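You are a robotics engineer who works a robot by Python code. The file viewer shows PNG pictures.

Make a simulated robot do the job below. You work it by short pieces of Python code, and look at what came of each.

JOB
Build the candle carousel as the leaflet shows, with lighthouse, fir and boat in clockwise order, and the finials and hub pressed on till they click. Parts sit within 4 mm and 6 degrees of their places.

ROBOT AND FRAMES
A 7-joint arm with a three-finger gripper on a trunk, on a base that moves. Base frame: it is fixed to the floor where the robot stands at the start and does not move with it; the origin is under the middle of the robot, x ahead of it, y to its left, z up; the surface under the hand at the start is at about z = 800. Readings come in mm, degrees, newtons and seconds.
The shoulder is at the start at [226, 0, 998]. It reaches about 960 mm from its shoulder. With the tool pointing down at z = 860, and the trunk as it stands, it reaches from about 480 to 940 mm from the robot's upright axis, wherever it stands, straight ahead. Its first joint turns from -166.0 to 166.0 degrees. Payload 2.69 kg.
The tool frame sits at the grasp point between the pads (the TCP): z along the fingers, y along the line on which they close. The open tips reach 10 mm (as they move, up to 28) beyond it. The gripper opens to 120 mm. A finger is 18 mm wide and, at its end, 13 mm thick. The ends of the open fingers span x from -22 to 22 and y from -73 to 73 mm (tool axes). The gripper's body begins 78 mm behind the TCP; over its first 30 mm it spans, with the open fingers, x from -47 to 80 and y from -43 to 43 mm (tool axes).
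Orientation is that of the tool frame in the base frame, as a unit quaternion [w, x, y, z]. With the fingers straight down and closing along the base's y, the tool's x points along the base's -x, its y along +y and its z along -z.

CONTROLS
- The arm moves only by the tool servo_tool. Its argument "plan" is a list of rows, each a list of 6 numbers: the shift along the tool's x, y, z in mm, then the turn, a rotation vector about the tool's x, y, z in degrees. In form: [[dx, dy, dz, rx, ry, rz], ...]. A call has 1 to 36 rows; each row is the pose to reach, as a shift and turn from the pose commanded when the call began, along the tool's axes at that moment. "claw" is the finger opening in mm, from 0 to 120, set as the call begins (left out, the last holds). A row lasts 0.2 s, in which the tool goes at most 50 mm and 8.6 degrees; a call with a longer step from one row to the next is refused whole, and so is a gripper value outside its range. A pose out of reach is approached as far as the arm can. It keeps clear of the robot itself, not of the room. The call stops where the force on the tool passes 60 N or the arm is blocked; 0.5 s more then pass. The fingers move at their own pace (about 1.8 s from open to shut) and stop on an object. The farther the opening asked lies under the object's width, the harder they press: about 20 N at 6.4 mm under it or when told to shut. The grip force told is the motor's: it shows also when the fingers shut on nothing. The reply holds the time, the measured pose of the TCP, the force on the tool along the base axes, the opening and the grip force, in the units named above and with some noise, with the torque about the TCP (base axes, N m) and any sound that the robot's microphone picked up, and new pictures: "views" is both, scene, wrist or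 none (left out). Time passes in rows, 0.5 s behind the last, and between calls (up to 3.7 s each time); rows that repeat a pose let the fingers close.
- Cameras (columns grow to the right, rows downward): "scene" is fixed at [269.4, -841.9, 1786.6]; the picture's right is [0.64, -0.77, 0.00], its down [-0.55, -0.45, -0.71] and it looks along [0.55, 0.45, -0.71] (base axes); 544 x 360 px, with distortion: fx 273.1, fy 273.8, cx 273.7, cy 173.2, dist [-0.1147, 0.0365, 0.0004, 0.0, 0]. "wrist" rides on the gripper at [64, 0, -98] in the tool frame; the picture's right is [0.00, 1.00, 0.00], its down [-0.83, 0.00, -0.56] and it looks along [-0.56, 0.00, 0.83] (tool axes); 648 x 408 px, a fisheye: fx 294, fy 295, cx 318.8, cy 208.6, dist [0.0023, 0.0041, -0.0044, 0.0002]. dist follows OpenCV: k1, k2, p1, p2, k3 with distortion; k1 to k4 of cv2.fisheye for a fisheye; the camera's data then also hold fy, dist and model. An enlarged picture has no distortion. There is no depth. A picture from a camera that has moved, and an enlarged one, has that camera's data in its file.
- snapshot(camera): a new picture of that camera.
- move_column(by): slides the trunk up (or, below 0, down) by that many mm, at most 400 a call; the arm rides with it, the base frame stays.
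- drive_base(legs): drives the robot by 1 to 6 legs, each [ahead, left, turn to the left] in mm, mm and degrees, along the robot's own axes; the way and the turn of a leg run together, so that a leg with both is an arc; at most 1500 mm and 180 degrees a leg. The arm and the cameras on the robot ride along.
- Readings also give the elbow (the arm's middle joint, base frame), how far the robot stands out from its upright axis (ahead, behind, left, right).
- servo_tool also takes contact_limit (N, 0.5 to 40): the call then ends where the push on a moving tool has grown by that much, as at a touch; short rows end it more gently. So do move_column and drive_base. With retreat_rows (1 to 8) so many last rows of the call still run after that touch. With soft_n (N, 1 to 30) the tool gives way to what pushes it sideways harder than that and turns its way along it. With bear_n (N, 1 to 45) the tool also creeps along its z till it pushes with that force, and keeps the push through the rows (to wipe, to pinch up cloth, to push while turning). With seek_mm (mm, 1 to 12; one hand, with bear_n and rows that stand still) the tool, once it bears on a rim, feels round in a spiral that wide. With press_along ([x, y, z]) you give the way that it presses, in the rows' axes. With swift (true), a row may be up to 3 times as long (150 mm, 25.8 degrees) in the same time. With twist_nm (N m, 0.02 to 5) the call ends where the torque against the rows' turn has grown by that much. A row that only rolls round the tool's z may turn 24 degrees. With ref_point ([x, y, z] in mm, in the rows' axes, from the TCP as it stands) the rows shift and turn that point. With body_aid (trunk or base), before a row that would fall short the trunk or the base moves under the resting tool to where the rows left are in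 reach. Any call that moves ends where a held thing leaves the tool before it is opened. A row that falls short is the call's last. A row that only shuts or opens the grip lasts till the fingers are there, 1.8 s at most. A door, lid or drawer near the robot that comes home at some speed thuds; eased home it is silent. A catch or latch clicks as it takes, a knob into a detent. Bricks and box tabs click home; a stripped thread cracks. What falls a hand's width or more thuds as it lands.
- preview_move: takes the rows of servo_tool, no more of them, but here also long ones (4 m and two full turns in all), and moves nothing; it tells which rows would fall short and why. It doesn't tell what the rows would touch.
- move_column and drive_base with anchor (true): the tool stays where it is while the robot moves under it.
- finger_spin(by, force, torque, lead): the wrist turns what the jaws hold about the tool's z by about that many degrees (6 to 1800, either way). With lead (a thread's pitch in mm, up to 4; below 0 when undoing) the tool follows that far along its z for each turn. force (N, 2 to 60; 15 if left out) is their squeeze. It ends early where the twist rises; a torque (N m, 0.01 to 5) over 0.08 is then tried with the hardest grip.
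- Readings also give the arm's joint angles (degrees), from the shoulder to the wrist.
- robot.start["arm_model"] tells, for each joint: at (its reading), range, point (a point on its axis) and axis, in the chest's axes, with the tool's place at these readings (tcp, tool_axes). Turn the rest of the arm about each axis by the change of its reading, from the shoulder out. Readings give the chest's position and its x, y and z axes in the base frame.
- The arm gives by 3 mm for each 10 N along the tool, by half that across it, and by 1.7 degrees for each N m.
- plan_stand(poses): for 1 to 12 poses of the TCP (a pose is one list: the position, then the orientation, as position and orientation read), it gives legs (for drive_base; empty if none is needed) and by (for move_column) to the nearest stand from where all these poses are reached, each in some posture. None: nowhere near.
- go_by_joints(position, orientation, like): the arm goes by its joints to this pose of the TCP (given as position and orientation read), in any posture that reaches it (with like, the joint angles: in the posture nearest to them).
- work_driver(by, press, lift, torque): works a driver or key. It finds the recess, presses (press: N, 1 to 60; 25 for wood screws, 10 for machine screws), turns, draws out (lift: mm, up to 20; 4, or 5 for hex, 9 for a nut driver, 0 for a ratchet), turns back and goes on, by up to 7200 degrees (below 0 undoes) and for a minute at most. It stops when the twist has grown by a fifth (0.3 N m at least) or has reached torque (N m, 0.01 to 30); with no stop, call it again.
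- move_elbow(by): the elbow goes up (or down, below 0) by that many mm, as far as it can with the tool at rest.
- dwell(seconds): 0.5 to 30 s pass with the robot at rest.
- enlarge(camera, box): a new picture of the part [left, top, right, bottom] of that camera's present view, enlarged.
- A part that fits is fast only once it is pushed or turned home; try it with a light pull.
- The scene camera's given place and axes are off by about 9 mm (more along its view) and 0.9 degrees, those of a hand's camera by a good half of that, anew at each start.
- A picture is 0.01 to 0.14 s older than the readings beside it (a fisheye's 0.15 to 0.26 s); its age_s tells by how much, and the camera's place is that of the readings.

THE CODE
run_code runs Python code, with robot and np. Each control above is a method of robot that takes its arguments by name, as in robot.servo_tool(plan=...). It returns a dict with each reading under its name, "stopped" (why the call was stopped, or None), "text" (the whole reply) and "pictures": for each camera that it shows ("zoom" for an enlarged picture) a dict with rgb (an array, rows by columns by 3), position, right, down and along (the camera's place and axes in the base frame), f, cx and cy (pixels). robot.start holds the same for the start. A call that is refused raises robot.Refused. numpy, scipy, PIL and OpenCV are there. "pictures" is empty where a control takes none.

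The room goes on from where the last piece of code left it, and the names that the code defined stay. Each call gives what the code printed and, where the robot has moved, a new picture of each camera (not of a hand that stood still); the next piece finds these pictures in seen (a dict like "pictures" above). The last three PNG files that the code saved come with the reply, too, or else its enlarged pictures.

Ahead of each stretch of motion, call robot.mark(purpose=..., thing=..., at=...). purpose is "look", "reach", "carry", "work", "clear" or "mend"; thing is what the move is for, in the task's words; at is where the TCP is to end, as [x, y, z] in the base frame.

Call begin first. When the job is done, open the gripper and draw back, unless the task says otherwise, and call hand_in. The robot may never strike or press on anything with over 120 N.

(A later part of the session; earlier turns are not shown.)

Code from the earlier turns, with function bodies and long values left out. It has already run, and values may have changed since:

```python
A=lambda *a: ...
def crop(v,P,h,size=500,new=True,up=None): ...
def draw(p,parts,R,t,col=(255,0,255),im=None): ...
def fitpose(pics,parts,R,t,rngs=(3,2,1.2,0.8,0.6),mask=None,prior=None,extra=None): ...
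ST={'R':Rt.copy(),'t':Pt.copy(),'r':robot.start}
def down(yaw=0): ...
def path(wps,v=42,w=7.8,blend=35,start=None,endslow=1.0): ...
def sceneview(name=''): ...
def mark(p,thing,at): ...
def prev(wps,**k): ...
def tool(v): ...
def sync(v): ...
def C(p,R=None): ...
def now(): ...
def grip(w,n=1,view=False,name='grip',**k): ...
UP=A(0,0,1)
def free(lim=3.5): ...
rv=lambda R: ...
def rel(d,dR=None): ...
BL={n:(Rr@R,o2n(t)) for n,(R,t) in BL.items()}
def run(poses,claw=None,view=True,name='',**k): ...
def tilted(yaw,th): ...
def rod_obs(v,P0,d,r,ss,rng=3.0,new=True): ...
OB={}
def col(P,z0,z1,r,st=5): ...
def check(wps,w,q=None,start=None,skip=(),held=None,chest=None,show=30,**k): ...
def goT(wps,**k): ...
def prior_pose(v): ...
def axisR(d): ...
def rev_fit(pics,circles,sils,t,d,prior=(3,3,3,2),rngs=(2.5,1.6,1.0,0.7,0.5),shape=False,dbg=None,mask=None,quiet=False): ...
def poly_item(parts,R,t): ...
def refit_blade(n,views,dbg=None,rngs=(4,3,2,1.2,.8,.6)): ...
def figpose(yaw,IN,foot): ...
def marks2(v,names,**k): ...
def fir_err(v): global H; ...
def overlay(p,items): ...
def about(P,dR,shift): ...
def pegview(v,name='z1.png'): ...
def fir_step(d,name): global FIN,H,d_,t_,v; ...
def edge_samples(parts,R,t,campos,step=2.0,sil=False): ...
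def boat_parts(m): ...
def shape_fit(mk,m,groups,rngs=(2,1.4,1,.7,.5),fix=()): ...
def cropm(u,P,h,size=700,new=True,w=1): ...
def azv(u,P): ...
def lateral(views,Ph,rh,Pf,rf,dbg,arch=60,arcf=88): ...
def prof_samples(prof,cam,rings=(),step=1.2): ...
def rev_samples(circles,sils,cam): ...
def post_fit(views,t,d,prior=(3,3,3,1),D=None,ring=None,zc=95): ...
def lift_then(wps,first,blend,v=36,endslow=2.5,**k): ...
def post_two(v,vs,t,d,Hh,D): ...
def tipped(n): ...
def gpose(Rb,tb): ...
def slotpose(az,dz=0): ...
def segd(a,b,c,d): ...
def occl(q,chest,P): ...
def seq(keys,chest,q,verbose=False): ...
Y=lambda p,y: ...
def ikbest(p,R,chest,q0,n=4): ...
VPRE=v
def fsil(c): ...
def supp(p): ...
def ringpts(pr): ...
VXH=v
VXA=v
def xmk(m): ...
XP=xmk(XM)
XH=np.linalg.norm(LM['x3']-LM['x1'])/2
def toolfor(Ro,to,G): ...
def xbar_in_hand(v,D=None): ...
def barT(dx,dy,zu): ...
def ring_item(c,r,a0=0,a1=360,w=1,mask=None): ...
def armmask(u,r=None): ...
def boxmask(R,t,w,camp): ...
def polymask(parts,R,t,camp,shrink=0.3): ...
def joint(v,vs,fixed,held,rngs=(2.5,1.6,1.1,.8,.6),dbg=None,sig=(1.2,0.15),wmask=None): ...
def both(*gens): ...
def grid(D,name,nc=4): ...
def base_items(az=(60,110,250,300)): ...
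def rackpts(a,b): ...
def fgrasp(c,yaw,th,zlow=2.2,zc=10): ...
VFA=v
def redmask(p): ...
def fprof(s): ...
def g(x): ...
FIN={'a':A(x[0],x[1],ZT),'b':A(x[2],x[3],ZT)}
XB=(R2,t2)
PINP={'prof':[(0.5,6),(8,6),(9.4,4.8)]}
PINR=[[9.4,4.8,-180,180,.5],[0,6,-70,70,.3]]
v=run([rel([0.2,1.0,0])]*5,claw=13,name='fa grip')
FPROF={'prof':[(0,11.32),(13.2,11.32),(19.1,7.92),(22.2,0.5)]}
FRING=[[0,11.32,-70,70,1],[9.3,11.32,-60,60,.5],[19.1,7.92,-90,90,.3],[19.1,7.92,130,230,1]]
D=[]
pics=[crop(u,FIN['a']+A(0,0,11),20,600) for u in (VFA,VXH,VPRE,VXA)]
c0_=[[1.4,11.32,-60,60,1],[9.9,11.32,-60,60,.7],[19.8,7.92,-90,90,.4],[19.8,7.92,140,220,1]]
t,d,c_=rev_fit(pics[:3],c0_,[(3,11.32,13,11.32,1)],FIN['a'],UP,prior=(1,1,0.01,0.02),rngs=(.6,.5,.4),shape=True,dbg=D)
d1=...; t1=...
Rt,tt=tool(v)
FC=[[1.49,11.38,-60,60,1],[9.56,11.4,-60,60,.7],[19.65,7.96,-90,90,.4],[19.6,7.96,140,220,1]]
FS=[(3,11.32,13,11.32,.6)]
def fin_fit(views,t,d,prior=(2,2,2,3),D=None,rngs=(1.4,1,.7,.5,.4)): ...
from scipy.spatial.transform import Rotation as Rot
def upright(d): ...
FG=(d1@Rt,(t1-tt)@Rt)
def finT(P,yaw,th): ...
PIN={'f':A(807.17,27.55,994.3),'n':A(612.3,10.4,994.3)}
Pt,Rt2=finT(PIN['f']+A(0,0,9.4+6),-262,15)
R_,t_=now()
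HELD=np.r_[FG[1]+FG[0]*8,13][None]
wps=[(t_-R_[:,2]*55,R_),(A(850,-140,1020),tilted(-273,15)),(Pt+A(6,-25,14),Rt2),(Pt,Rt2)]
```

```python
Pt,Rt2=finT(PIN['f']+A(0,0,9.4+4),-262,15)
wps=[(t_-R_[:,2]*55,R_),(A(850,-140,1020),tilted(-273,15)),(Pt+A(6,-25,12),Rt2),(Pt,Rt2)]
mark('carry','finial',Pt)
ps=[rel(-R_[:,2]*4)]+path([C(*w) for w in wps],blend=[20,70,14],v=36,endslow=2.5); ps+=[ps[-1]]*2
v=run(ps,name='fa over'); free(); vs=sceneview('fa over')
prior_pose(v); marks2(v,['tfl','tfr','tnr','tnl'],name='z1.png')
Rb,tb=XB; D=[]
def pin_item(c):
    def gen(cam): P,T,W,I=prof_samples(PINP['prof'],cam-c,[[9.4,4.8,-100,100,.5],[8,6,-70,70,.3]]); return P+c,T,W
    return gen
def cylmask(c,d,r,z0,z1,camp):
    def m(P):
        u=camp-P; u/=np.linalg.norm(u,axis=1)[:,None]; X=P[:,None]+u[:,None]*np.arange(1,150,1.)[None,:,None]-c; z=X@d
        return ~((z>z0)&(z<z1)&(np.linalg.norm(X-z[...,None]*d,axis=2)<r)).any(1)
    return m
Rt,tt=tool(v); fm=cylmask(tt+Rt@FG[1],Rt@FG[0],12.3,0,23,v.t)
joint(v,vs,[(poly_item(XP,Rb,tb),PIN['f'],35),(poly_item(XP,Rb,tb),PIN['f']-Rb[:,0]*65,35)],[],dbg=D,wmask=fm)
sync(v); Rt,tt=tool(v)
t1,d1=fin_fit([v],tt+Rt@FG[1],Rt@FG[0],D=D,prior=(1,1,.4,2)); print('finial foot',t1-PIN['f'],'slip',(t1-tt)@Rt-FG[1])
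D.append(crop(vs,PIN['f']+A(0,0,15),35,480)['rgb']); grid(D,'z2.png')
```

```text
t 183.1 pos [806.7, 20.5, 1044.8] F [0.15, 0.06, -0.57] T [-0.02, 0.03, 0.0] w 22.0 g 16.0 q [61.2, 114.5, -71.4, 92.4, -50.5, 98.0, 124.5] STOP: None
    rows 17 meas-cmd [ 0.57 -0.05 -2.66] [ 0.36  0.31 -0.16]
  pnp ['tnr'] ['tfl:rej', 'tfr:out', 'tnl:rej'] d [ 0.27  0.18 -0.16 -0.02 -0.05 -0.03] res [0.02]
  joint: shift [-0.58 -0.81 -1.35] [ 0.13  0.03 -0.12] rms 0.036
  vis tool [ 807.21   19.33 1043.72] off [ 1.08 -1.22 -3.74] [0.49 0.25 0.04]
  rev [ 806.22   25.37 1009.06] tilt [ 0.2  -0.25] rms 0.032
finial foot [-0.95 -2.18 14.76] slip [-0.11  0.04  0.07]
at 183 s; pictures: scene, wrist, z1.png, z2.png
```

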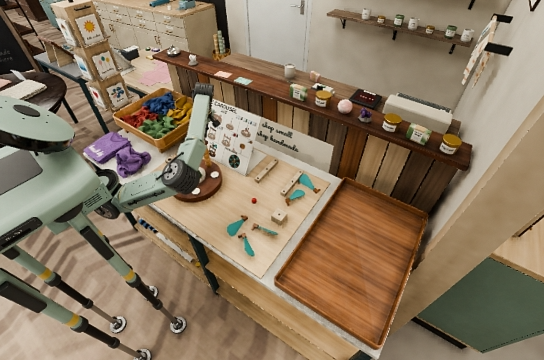

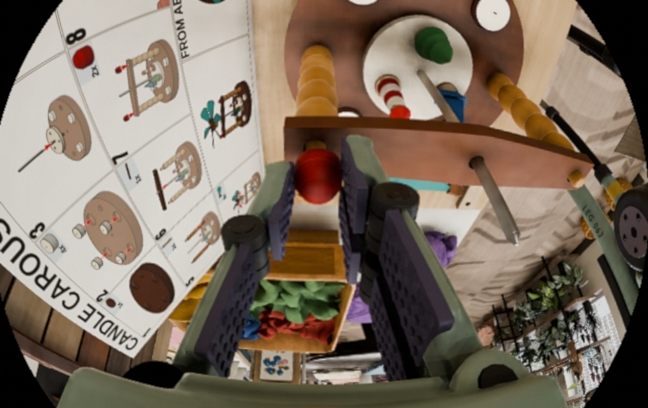

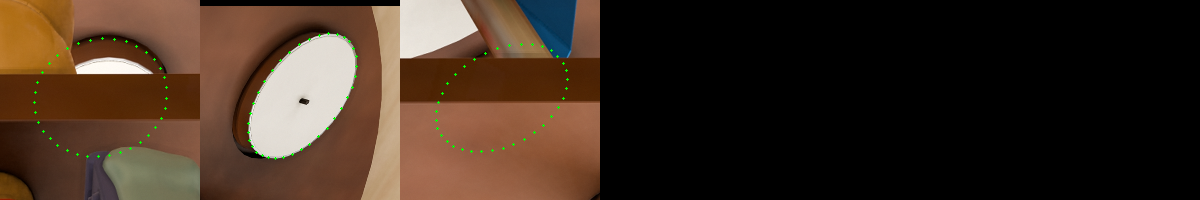

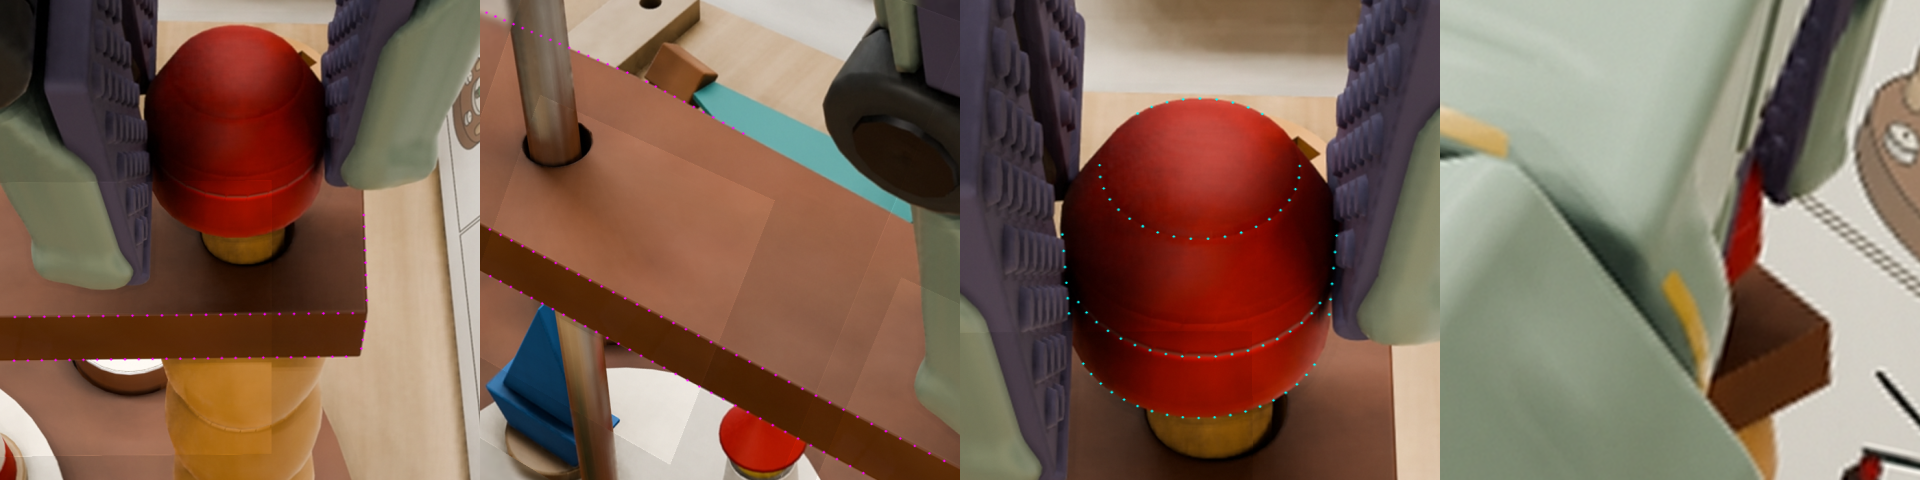

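```python
D=[]; VFO=v
joint(v,vs,[(poly_item(XP,Rb,tb),PIN['f'],35),(poly_item(XP,Rb,tb),PIN['f']-Rb[:,0]*65,35),(poly_item(XP,Rb,tb),PIN['n']+Rb[:,0]*10,35)]+base_items((345,215)),[],dbg=D,wmask=lambda P:fm(P)*polymask(XP,Rb,tb,v.t,0.4)(P),rngs=(1.2,.8,.6))
sync(v); Rt,tt=tool(v); fm=cylmask(tt+Rt@FG[1],Rt@FG[0],11.8,1,23,v.t)
p=crop(v,PIN['f'],13,600)
tp,dp=rev_fit([p],[[0,6,-25,10,1]],[(0.3,6,4,6,1)],PIN['f'],UP,prior=(1,1,.01,.01),rngs=(.8,.6,.4),dbg=D,mask=lambda p,P:fm(P)); print('pin',tp-PIN['f'])
th_,_=rev_fit([p],[[0,6.73,15,100,1]],[],tb+Rb[:,0]*XH,UP,prior=(1,1,.01,.01),rngs=(.6,.4),dbg=D); print('hole',th_-tb-Rb[:,0]*XH)
tn,dn=rev_fit([crop(v,PIN['n']+A(0,0,4),13,600)],PINR,PINP,PIN['n'],UP,prior=(1,1,.01,.01),rngs=(1,.7,.5),dbg=D); print('near pin',tn-PIN['n'])
o=rod_obs(v,A(709.5,19.1,994),UP,3.9,[8,18,28,38,48],rng=4); print([(int(a[0]),round(float((a[1]-A(709.5,19.1,994+a[0]))@a[3]),2),round(float(a[2]),2)) for a in o],o[0][3])
crop(v,A(709.5,19,1050),14,300)
print('foot',tt+Rt@FG[1]-PIN['f']); grid(D,'z1.png')
```

```text
joint: shift [ 0.19  0.25 -0.48] [0.01 0.2  0.07] rms 0.042
  vis tool [ 807.4    19.58 1043.24] off [ 1.27 -0.97 -4.22] [0.5  0.45 0.11]
  rev [807.08  27.44 994.3 ] tilt [ 0. -0.] rms 0.02
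pin [-0.09 -0.11 -0.  ]
  rev [807.63  28.02 994.28] tilt [ 0. -0.] rms 0.055
hole [0.11 0.01 0.  ]
  rev [613.22  10.61 994.3 ] tilt [-0.  0.] rms 0.087
near pin [ 0.92  0.21 -0.  ]
[(8, -0.5, 3.98), (18, -0.5, 3.98), (28, -0.54, 3.98), (38, -0.56, 4.0), (48, -0.58, 3.98)] [-0.62 -0.78  0.  ]
foot [-0.83 -2.04 14.32]
at 183 s; pictures: z1.png
```

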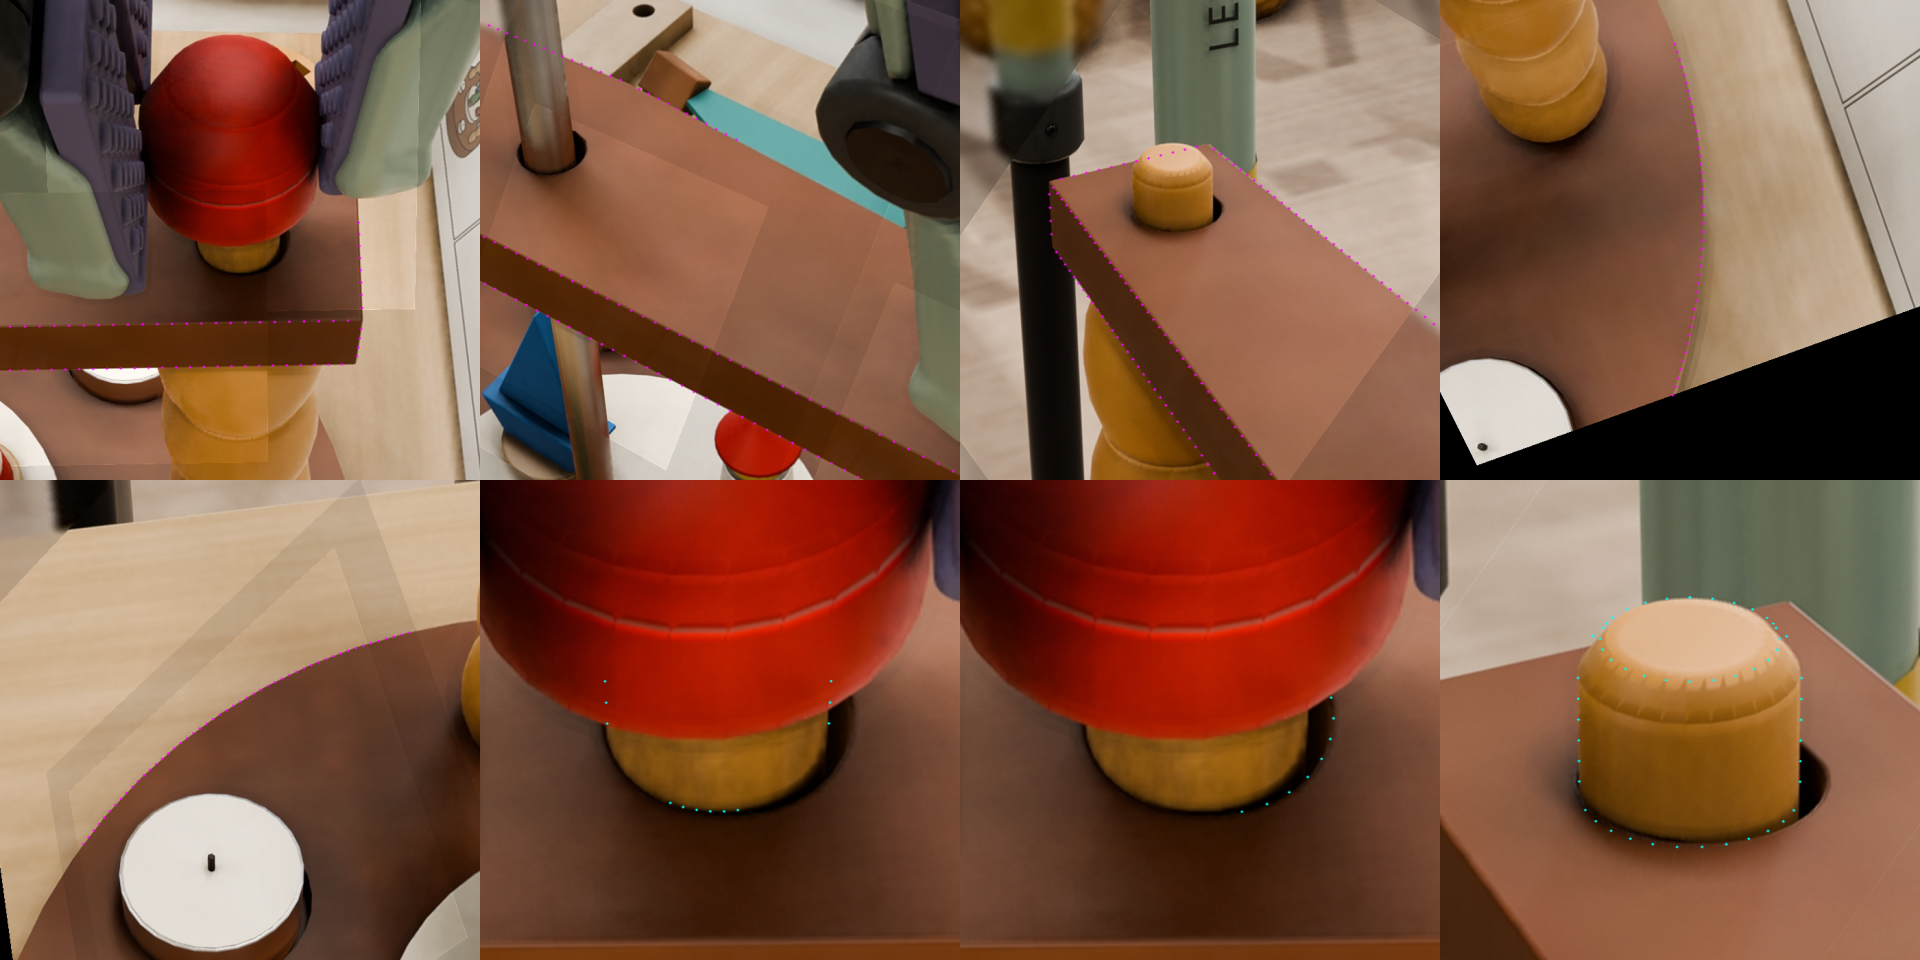

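```python
PIN['f']=tp.copy(); Rf=finT(PIN['f'],-262,15)[1]
fz=lambda n,z,R: C(PIN[n]+A(0,0,z)-R@FG[1],R)
mark('carry','finial',PIN['f']-Rf@FG[1])
v=run([fz('f',z,Rf) for z in (13.5,12,10.3,8.6,7,5.4,3.8,2.2,0.8,-0.3,-0.3)],contact_limit=5,name='fa down')
print(ST['r']['text'])
def barfix(v,near,D=None,foot=None,rngs=(2.5,1.6,1.1,.8,.6)):
    prior_pose(v); Rb,tb=XB; Rt,tt=tool(v); fm=cylmask(tt+Rt@FG[1],Rt@FG[0],12.3,0,23,v.t); s=1 if near=='f' else -1
    joint(v,vs,[(poly_item(XP,Rb,tb),tb+Rb[:,0]*s*x,35) for x in (98,33,-88)],[],dbg=D,wmask=fm,rngs=rngs)
    Rt,tt=tool(v); t1,d1=fin_fit([v],tt+Rt@FG[1],Rt@FG[0],D=D,prior=(1,1,1,2)); print('finial foot',t1-PIN[near],'slip',(t1-tt)@Rt-FG[1]); return t1,d1
D=[]; barfix(v,'f',D); grid(D,'z1.png')
```

```text
t 185.5 pos [807.6, 22.9, 1031.7] F [0.0, -0.4, 1.6] T [0.02, 0.02, 0.01] w 22.0 g 15.9 q [61.6, 113.6, -72.1, 94.3, -51.6, 96.2, 124.3] STOP: None
    {'heard': 'snap'}
    rows 11 meas-cmd [ 0.95  0.33 -1.16] [0.52 0.17 0.03]
clock: 185.5
position: [807.6, 22.9, 1031.7]
orientation: [-0.087, 0.748, -0.651, -0.098]
wrist_force: [0.0, -0.4, 1.6]
torque: [0.02, 0.02, 0.01]
gripper_width: 22.0
grip_force: 15.9
joint angles: [61.6, 113.6, -72.1, 94.3, -51.6, 96.2, 124.3]
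elbow: [530.1, -232.7, 1155.3]
joints allow a turn about the tool's z of: [50.0, -300.0]
trunk travel left (down, up): [-577.0, 36.0]
robot x, y, heading: [116.9, 33.6, 0.1]
stands out: [748.0, 306.0, 306.0, 344.0]
chest position: [245.4, 34.0, 999.9]
chest axes: [[1.0, 0.0018, 0.0001], [-0.0018, 1.0, 0.0], [-0.0001, 0.0, 1.0]]
heard: snap
  joint: shift [-0.24 -1.05 -0.91] [ 0.03  0.04 -0.12] rms 0.034
  rev [807.26  27.23 995.44] tilt [-0.22  0.06] rms 0.026
finial foot [ 0.18 -0.21  1.14] slip [ 0.01  0.08 -0.07]
at 186 s; pictures: scene, wrist, z1.png
```

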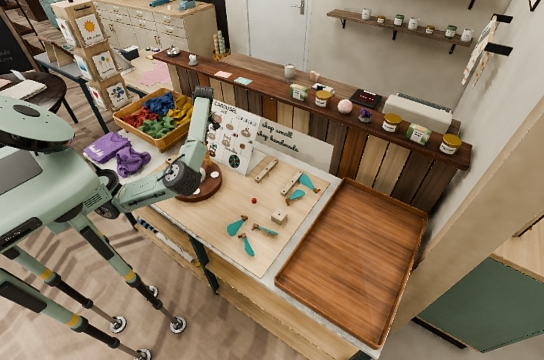

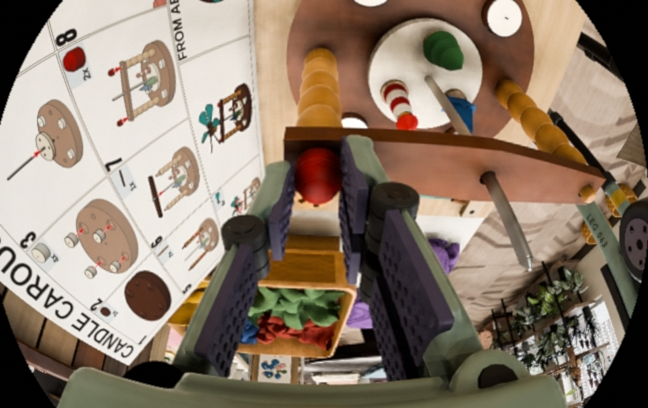

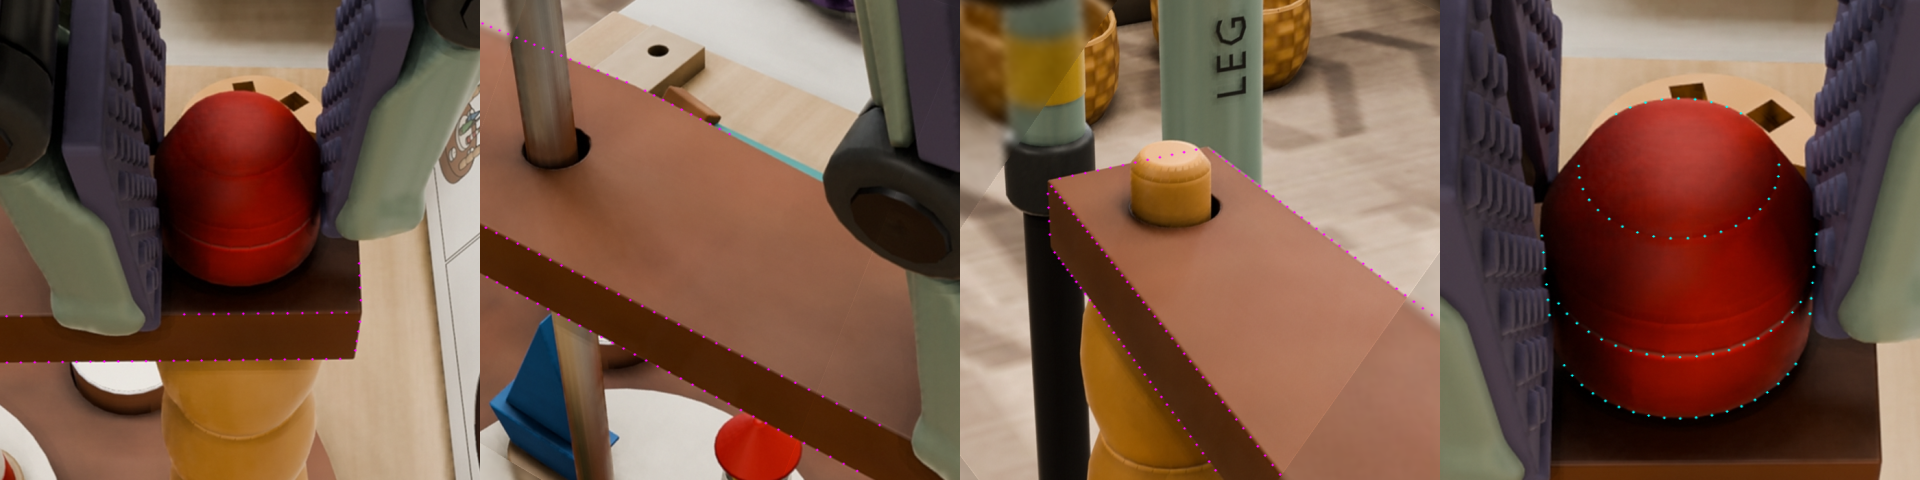

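```python
mark('work','finial',now()[1]-A(0,0,1))
T0_=ST['t'].copy()
v=run([rel([0,0,-z]) for z in (1.2,2.4,3.6,4.8,6,6)],contact_limit=13,name='fa press')
D=[]; barfix(v,'f',D); grid(D,'z1.png'); print(ST['t']-T0_)
```

```text
t 186.9 pos [806.8, 22.9, 1031.0] F [0.8, 0.5, 14.5] T [0.07, -0.08, -0.03] w 22.0 g 16.2 q [61.9, 113.4, -72.0, 94.8, -51.8, 95.6, 124.3] STOP: None
    rows 6 meas-cmd [0.15 0.33 4.14] [ 0.65 -0.4   0.04]
  joint: shift [ 0.68 -1.33 -1.98] [ 0.03  0.05 -0.24] rms 0.044
  rev [807.23  27.36 995.2 ] tilt [-0.45  0.16] rms 0.043
finial foot [ 0.15 -0.08  0.9 ] slip [-0.36  0.15 -0.52]
[ 0.  0. -6.]
at 187 s; pictures: scene, wrist, z1.png
```

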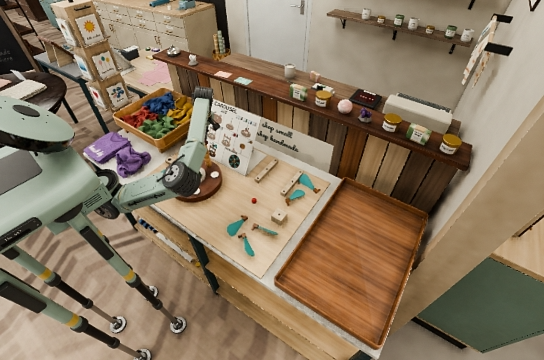

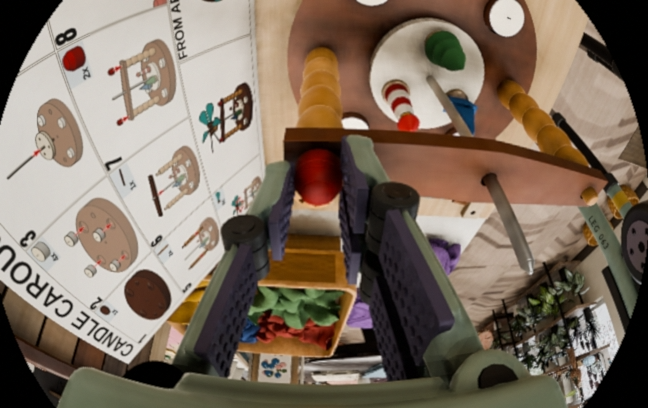

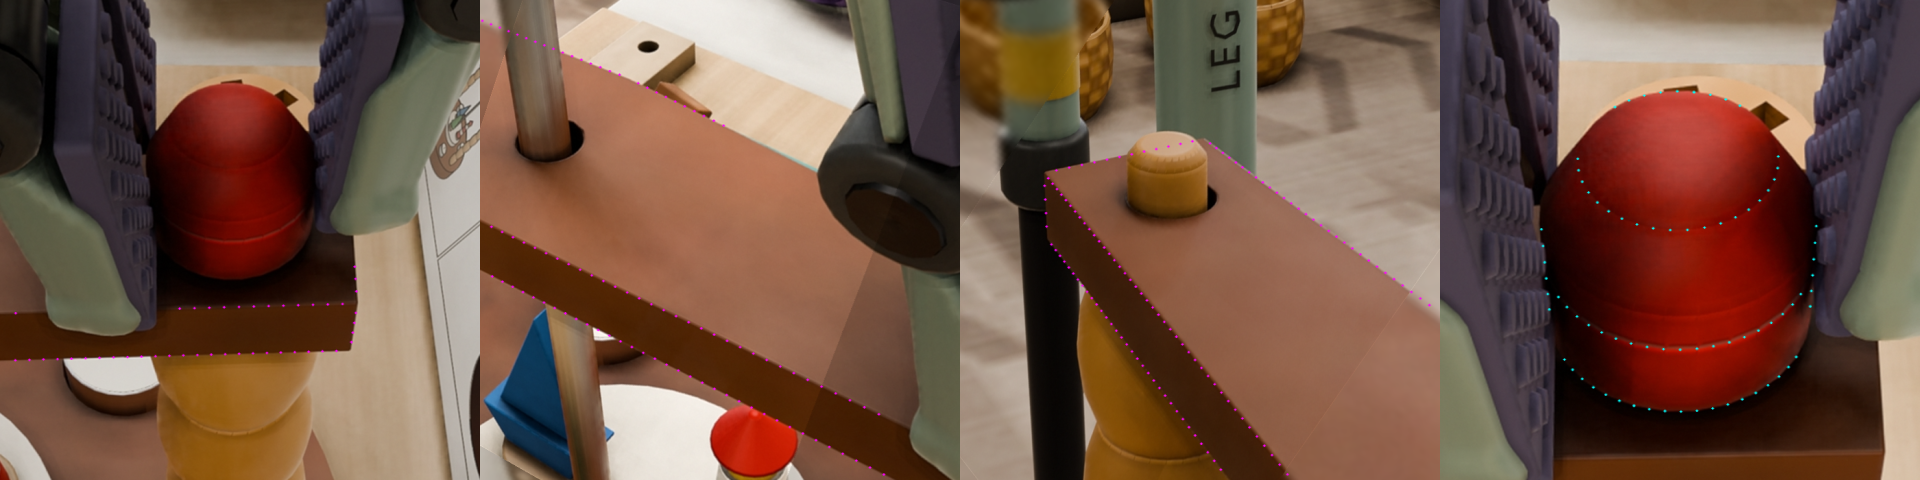

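```python
mark('work','finial',now()[1]+A(0,0,9))
v=run([(T0_+A(0,0,z),ST['R']) for z in (-3,0,2,3.2,3.2,3.2)],name='fa pull')
D=[]; prior_pose(v); marks2(v,['tnr']); joint(v,vs,base_items((345,215))+[(poly_item(XP,*XB),PIN['n']+XB[0][:,0]*10,30)],[],dbg=None,wmask=polymask(XP,*XB,v.t,0.4))
Rt,tt=tool(v); t1,d1=fin_fit([v],tt+Rt@FG[1],Rt@FG[0],D=D,prior=(1,1,1,2)); print('finial foot',t1-PIN['f'])
Rb,tb=XB; pics=[cropm(v,tb+Rb[:,0]*x,35,600) for x in (98,33,-88)]
R2,t2,e=fitpose(pics,XP,Rb,tb,rngs=(3,2,1.4,1,.7),mask=lambda p,uv,P:p['mask'](p,None,P),prior=(2,1)); print('bar far end rise',(t2+R2[:,0]*XH-tb-Rb[:,0]*XH),'near',(t2-R2[:,0]*XH-tb+Rb[:,0]*XH))
D+=[draw(pics[0],XP,R2,t2),crop(v,A(807,27,850),30,480)['rgb'],crop(VFO,A(807,27,850),30,480)['rgb']]; grid(D,'z1.png')
```

```text
t 188.3 pos [807.3, 22.2, 1033.2] F [-0.12, 0.21, -0.94] T [0.03, -0.05, 0.02] w 22.0 g 16.1 q [61.6, 113.8, -72.0, 94.2, -51.5, 96.3, 124.2] STOP: None
    rows 6 meas-cmd [ 0.65 -0.37 -2.86] [0.53 0.01 0.01]
  pnp ['tnr'] [] d [ 0.21 -0.45 -0.14  0.06  0.01 -0.05] res [0.03]
  joint: shift [-0.88 -0.67 -1.92] [0.13 0.13 0.01] rms 0.072
  rev [807.15  28.   997.53] tilt [-0.05  0.3 ] rms 0.046
finial foot [0.07 0.56 3.23]
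bar far end rise [-0.27  1.29  1.63] near [-0.13 -0.22  0.16]
at 188 s; pictures: scene, wrist, z1.png
```

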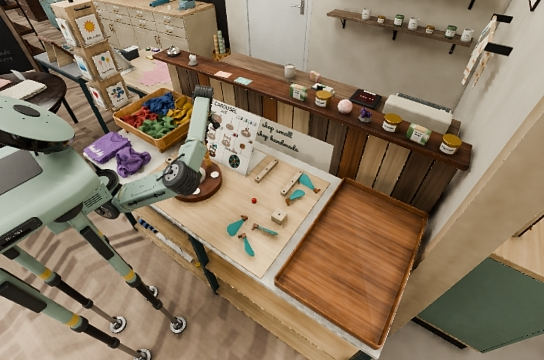

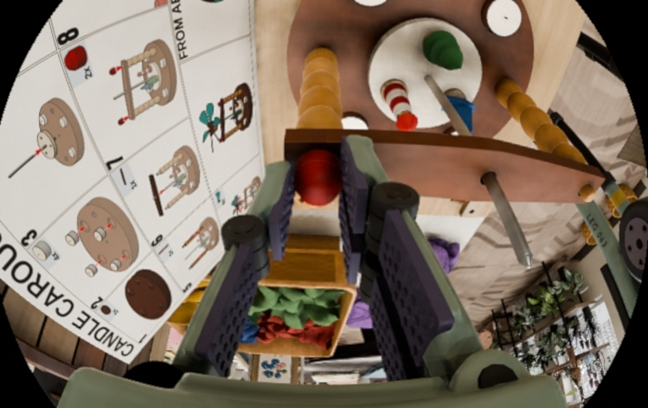

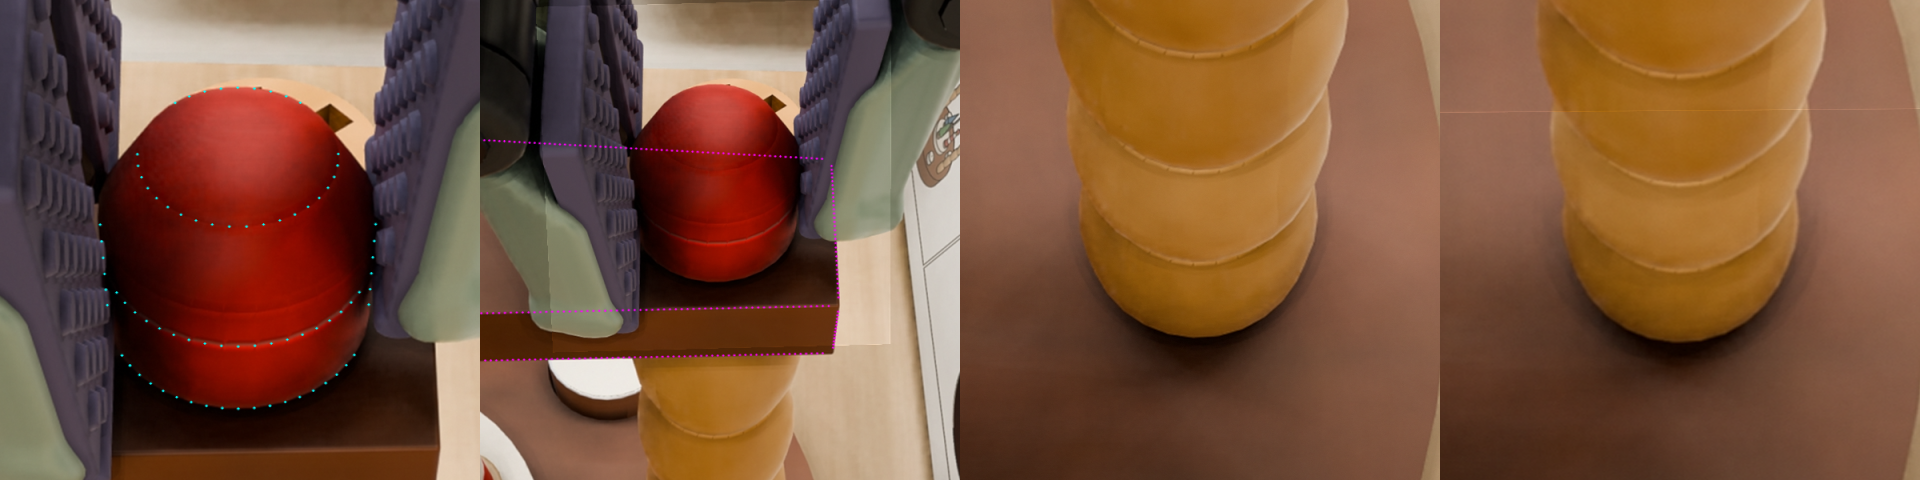

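```python
mark('work','finial',now()[1]-A(0,0,3))
run([(T0_+A(0,0,z),ST['R']) for z in (1.5,0,-0.4)],view=False,name='fa back')
R_,t_=now(); OB['finf']=col(PIN['f'],1000,1010,11.5,3); OB.pop('fa')
Rb_=down(-262); pb=FIN['b']+A(0,0,2.4+28); ph=pb+A(0,0,40)
wps=[(t_-R_[:,2]*38,R_),(A(804,-215,1010),down(-262)),(ph+A(0,4,30),Rb_),(ph,Rb_)]
check(wps,32,blend=[14,70,20],show=40)
mark('clear','finial',t_-R_[:,2]*38); grip(32)
mark('reach','finial',pb)
v=goT(wps,blend=[14,70,20],claw=32,name='fb hover',endslow=2,hold=1); free()
prior_pose(v); marks2(v,['k1','k2','k4','tfr','tnr']); sync(v); vs=sceneview('fb hover')
D=[]; t1,d1=fin_fit([v],FIN['b'],UP,D=D,prior=(2,2,.1,.1)); print(t1-FIN['b']); D.append(crop(vs,PIN['f'],40,480)['rgb']); D.append(crop(vs,PIN['n'],40,480)['rgb']); grid(D,'z1.png')
```

```text
t 189.1 pos [806.7, 22.4, 1030.3] F [-0.2, -0.7, -0.5] T [-0.03, -0.02, -0.01] w 22.0 g 16.0 q [61.6, 113.7, -72.2, 94.4, -51.6, 96.1, 124.3] STOP: None
    rows 3 meas-cmd [ 0.05 -0.17 -2.16] [0.36 0.16 0.03]
 rows 12 err 0.1 q [ 80. 102. -85.  88. -78.  95.  91.] margin [84.  8. 62. 54. 86. 11. 48.] maxstep 4.0 elbow [ 443. -306. 1076.]
    {'finger': (4, 'finf', 0), 'knuckle': (33, 'finf', 0)}
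t 189.6 pos [806.7, 22.4, 1030.3] F [0.2, 0.11, -0.2] T [0.02, 0.01, 0.0] w 32.6 g 0.0 q [61.6, 113.7, -72.2, 94.4, -51.6, 96.0, 124.3] STOP: None
    rows 1 meas-cmd [ 0.05 -0.17 -2.16] [0.36 0.16 0.03]
t 192.6 pos [801.7, -283.1, 879.7] F [-0.1, -0.2, -0.4] T [-0.05, 0.0, 0.0] w 32.6 g 0.1 q [80.1, 102.2, -85.6, 87.9, -78.2, 94.6, 90.8] STOP: None
    rows 14 meas-cmd [ 1.22  0.65 -3.96] [0.33 0.44 0.14]
  pnp ['k1', 'k2', 'k4'] [] d [ 1.58 -0.31 -0.07  0.04 -0.01  0.02] res [0.05 0.05 0.01]
  vis tool [ 802.31 -284.61  880.39] off [ 1.83 -0.86 -3.26] [0.3  0.29 0.42]
  rev [ 801.98 -284.82  809.05] tilt [-0.  0.] rms 0.069
[ 0.22 -0.1   0.01]
at 193 s; pictures: scene, wrist, z1.png
```

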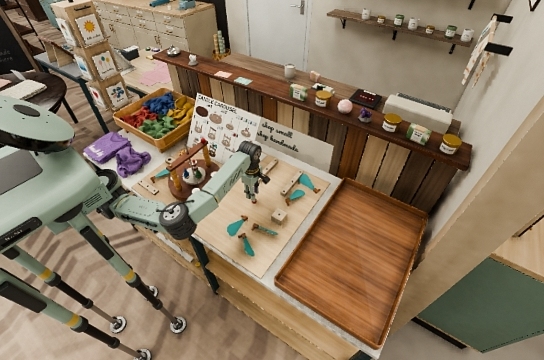

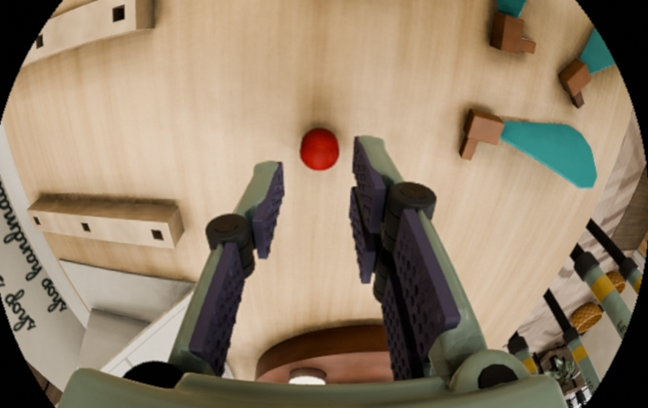

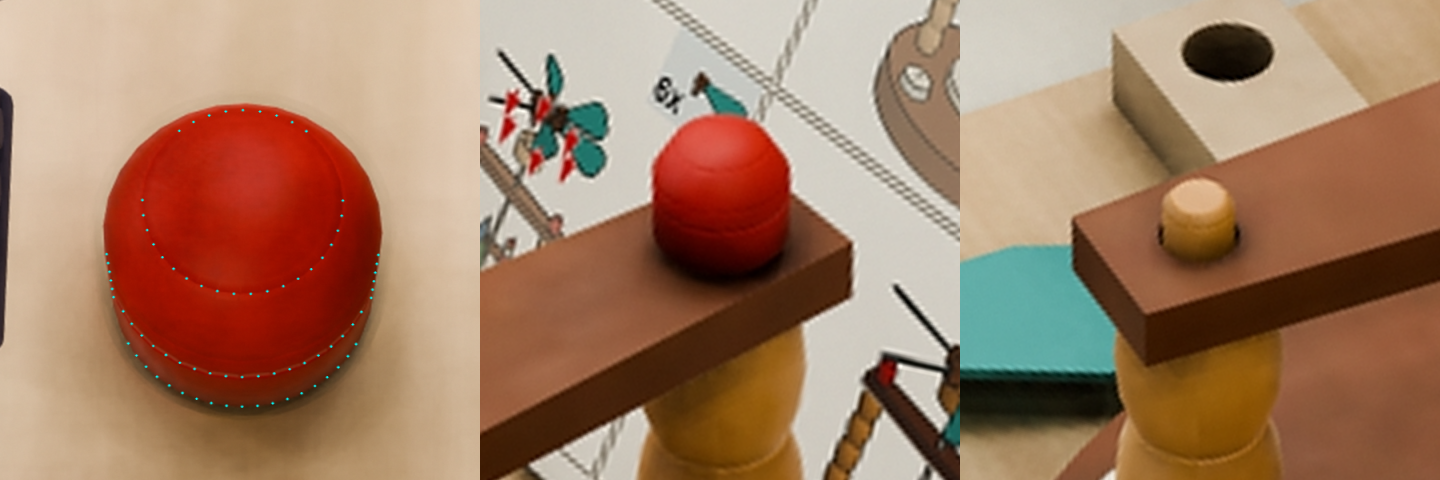

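```python
VFB=v; VSB=vs; D=[]
Rb,tb=XB; pics=[crop(vs,tb+Rb@A(s,0,-4),50,600) for s in (-80,0,80)]
flat=lambda R,t:np.r_[(t[2]-994.3)*10,R[2,0]*1000,R[2,1]*500]
R2,t2,e=fitpose(pics,XP,Rb,tb,rngs=(2,1.4,1,.8),prior=(1,.3),extra=flat); print('bar',t2,rv(R2),e); XB=(R2,t2)
PINP={'prof':[(0.5,6),(7.3,6),(9.3,4.1)]}; PINR=[[9.3,4.1,-180,180,.5],[0,6,-60,60,.2]]
t,d=rev_fit([crop(vs,PIN['n']+A(0,0,5),16,400)],PINR,PINP,PIN['n'],UP,prior=(1,1,0.1,0.05),dbg=D,rngs=(1.2,1,.8)); print('pin n',t,'hole',t2-R2[:,0]*XH)
PIN['n']=t
for n in ('A1','A2','A3'):
    R,t=BL[n]; crop(v,t+R@A(0,0,0),25,200); crop(v,t+R@A(70,0,8),45,200); crop(vs,t+R@A(48,0,3),72,200)
FIN['b']=t1.copy(); pb=FIN['b']+A(0,0,3.2+28)
mark('reach','finial',pb)
v=goT([(pb+A(0,0,26),Rb_),(pb,Rb_)],v=8,blend=6,contact_limit=4,hold=1,name='fb at'); free()
prior_pose(v); marks2(v,['k1','k2','k4']); sync(v); print(tool(v)[1]-pb,(FIN['b']+A(0,0,11)-tool(v)[1])@tool(v)[0])
e=(FIN['b']+A(0,0,11)-tool(v)[1])@tool(v)[0]; assert np.abs(e[:2]).max()<2
v=grip(13,view=True,name='fb grip'); prior_pose(v); marks2(v,['k1','k2','k4']); sync(v)
t1,d1=fin_fit([v],FIN['b'],UP,D=D,prior=(2,2,.3,2)); Rt,tt=tool(v); FG=(d1@Rt,(t1-tt)@Rt); print(FG); grid(D,'z1.png')
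```

```text
bar [710.13  19.58 994.3 ] [-0.01  0.    4.75] 0.07803980592745227
  rev [612.11  10.89 994.3 ] tilt [-0. -0.] rms 0.09
pin n [612.11  10.89 994.3 ] hole [612.68  11.48 994.3 ]
t 194.7 pos [802.6, -282.2, 839.3] F [0.0, -0.1, 0.1] T [0.0, -0.02, 0.02] w 32.6 g 0.0 q [80.3, 98.6, -87.7, 89.9, -81.6, 92.2, 92.4] STOP: None
    rows 8 meas-cmd [ 2.46  1.76 -4.22] [ 0.23  0.2  -0.04]
  pnp ['k1', 'k2', 'k4'] [] d [-1.39 -1.27 -0.17 -0.03  0.05  0.08] res [0.02 0.02 0.03]
  vis tool [ 802.55 -283.14  839.52] off [ 2.41  0.82 -3.99] [0.13 0.16 0.21]
[ 0.58  1.68 -0.73] [ 1.52  0.83 19.47]
t 195.5 pos [802.6, -282.1, 839.2] F [-0.21, 0.14, -0.19] T [0.0, 0.01, 0.0] w 22.6 g 16.1 q [80.3, 98.6, -87.7, 89.9, -81.6, 92.2, 92.4] STOP: None
    rows 1 meas-cmd [ 2.46  1.86 -4.32] [ 0.23  0.2  -0.04]
  pnp ['k1', 'k2', 'k4'] [] d [-1.02 -1.   -0.94 -0.02  0.05  0.07] res [0.02 0.02 0.03]
  vis tool [ 802.93 -282.78  838.76] off [ 2.78  1.18 -4.76] [0.13 0.16 0.21]
  rev [ 803.09 -284.47  809.07] tilt [-0.06 -0.02] rms 0.051
(array([ 0., -0., -1.]), array([ 1.59,  0.12, 29.69]))
at 196 s; pictures: scene, wrist, z1.png
```

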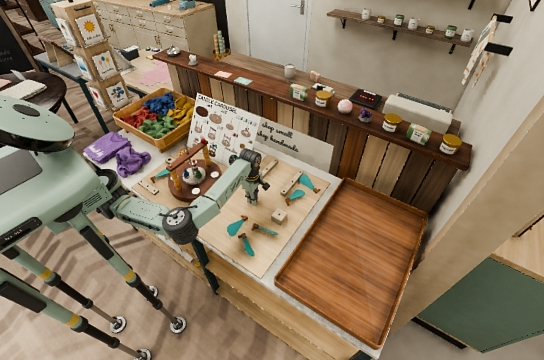

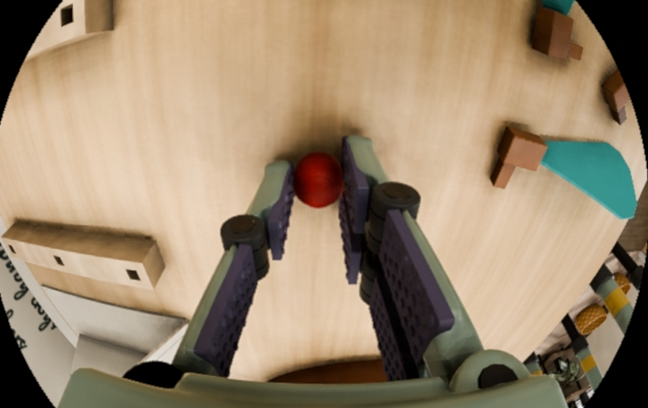

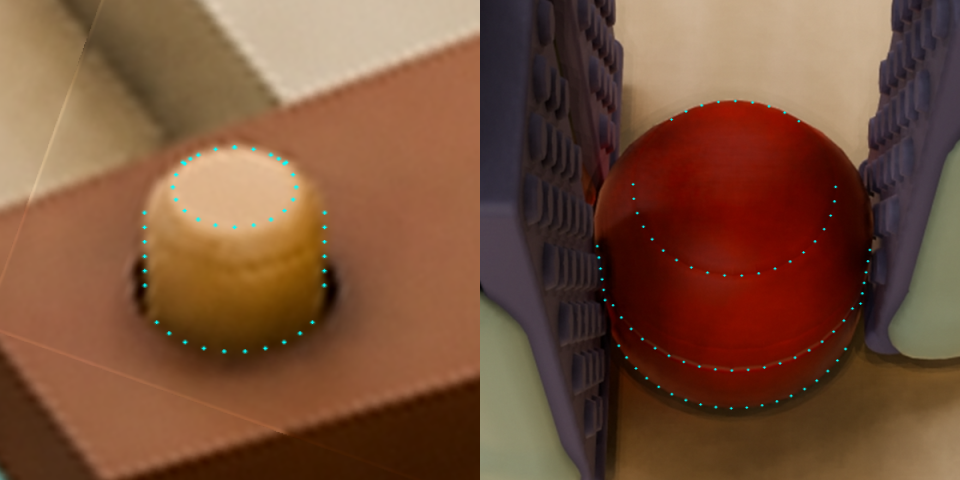

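```python
for n in ('A1','A2','A3'):
    R,t=BL[n]; crop(v,t+R@A(0,0,0),25,200); crop(v,t+R@A(70,0,8),45,200)
VFBG=v; OB.pop('fb')
Pt,Rt2=finT(PIN['n']+A(0,0,9.4+4),-255,0); R_,t_=now(); HELD=np.r_[FG[1]+FG[0]*11,11.5][None]
wps=[(t_+A(0,0,40),R_),(A(680,-140,1030),down(-258)),(Pt+A(10,-26,12),Rt2),(Pt,Rt2)]
check(wps,22.5,held=HELD,skip=('table',),blend=[20,70,14],show=45,v=38,endslow=2.5)
prev([C(*w) for w in wps],blend=[20,70,14],v=38)
mark('carry','finial',Pt)
ps=[rel([0,0,4])]+path([C(*w) for w in wps],blend=[20,70,14],v=38,endslow=2.5); ps+=[ps[-1]]*2
v=run(ps,name='fb over'); free(); vs=sceneview('fb over')
D=[]; prior_pose(v); Rb,tb=XB; Rt,tt=tool(v); fm=cylmask(tt+Rt@FG[1],Rt@FG[0],12.3,0,23,v.t)
joint(v,vs,[(poly_item(XP,Rb,tb),tb+Rb[:,0]*x,35) for x in (-98,-33,88)]+base_items((205,240)),[],dbg=D,wmask=lambda P:fm(P)*polymask(XP,Rb,tb,v.t,0.4)(P),rngs=(3.5,2.5,1.6,1.1,.8,.6))
sync(v); Rt,tt=tool(v)
t1,d1=fin_fit([v],tt+Rt@FG[1],Rt@FG[0],D=D,prior=(1,1,.4,2)); print('finial foot',t1-PIN['n'],'slip',(t1-tt)@Rt-FG[1])
D.append(crop(v,PIN['n'],13,480)['rgb']); grid(D,'z2.png')
```

```text
rows 16 err 0.1 q [ 88. 121. -51. 128. -42.  96. 129.] margin [73.  3. 60. 19. 83. 12. 43.] maxstep 5.0 elbow [ 383. -260. 1208.]
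    {'held': (2, 'post2', 15), 'finger': (9, 'post2', 15)}
14 every row is in reach
t 199.4 pos [610.4, 11.0, 1040.9] F [0.04, -0.09, -0.09] T [0.02, 0.0, 0.02] w 22.6 g 16.7 q [80.8, 113.3, -48.4, 127.2, -45.1, 104.3, 136.6] STOP: None
    rows 19 meas-cmd [ 1.41 -0.38 -1.25] [0.38 0.34 0.  ]
  joint: shift [ 0.13 -0.75 -0.83] [ 0.04 -0.02 -0.  ] rms 0.034
  vis tool [ 610.52   10.27 1040.06] off [ 1.53 -1.1  -2.09] [0.41 0.33 0.29]
  rev [ 610.76    8.69 1010.39] tilt [0.25 0.21] rms 0.054
finial foot [-1.35 -2.2  16.08] slip [ 0.06  0.03 -0.02]
at 199 s; pictures: scene, wrist, z2.png
```

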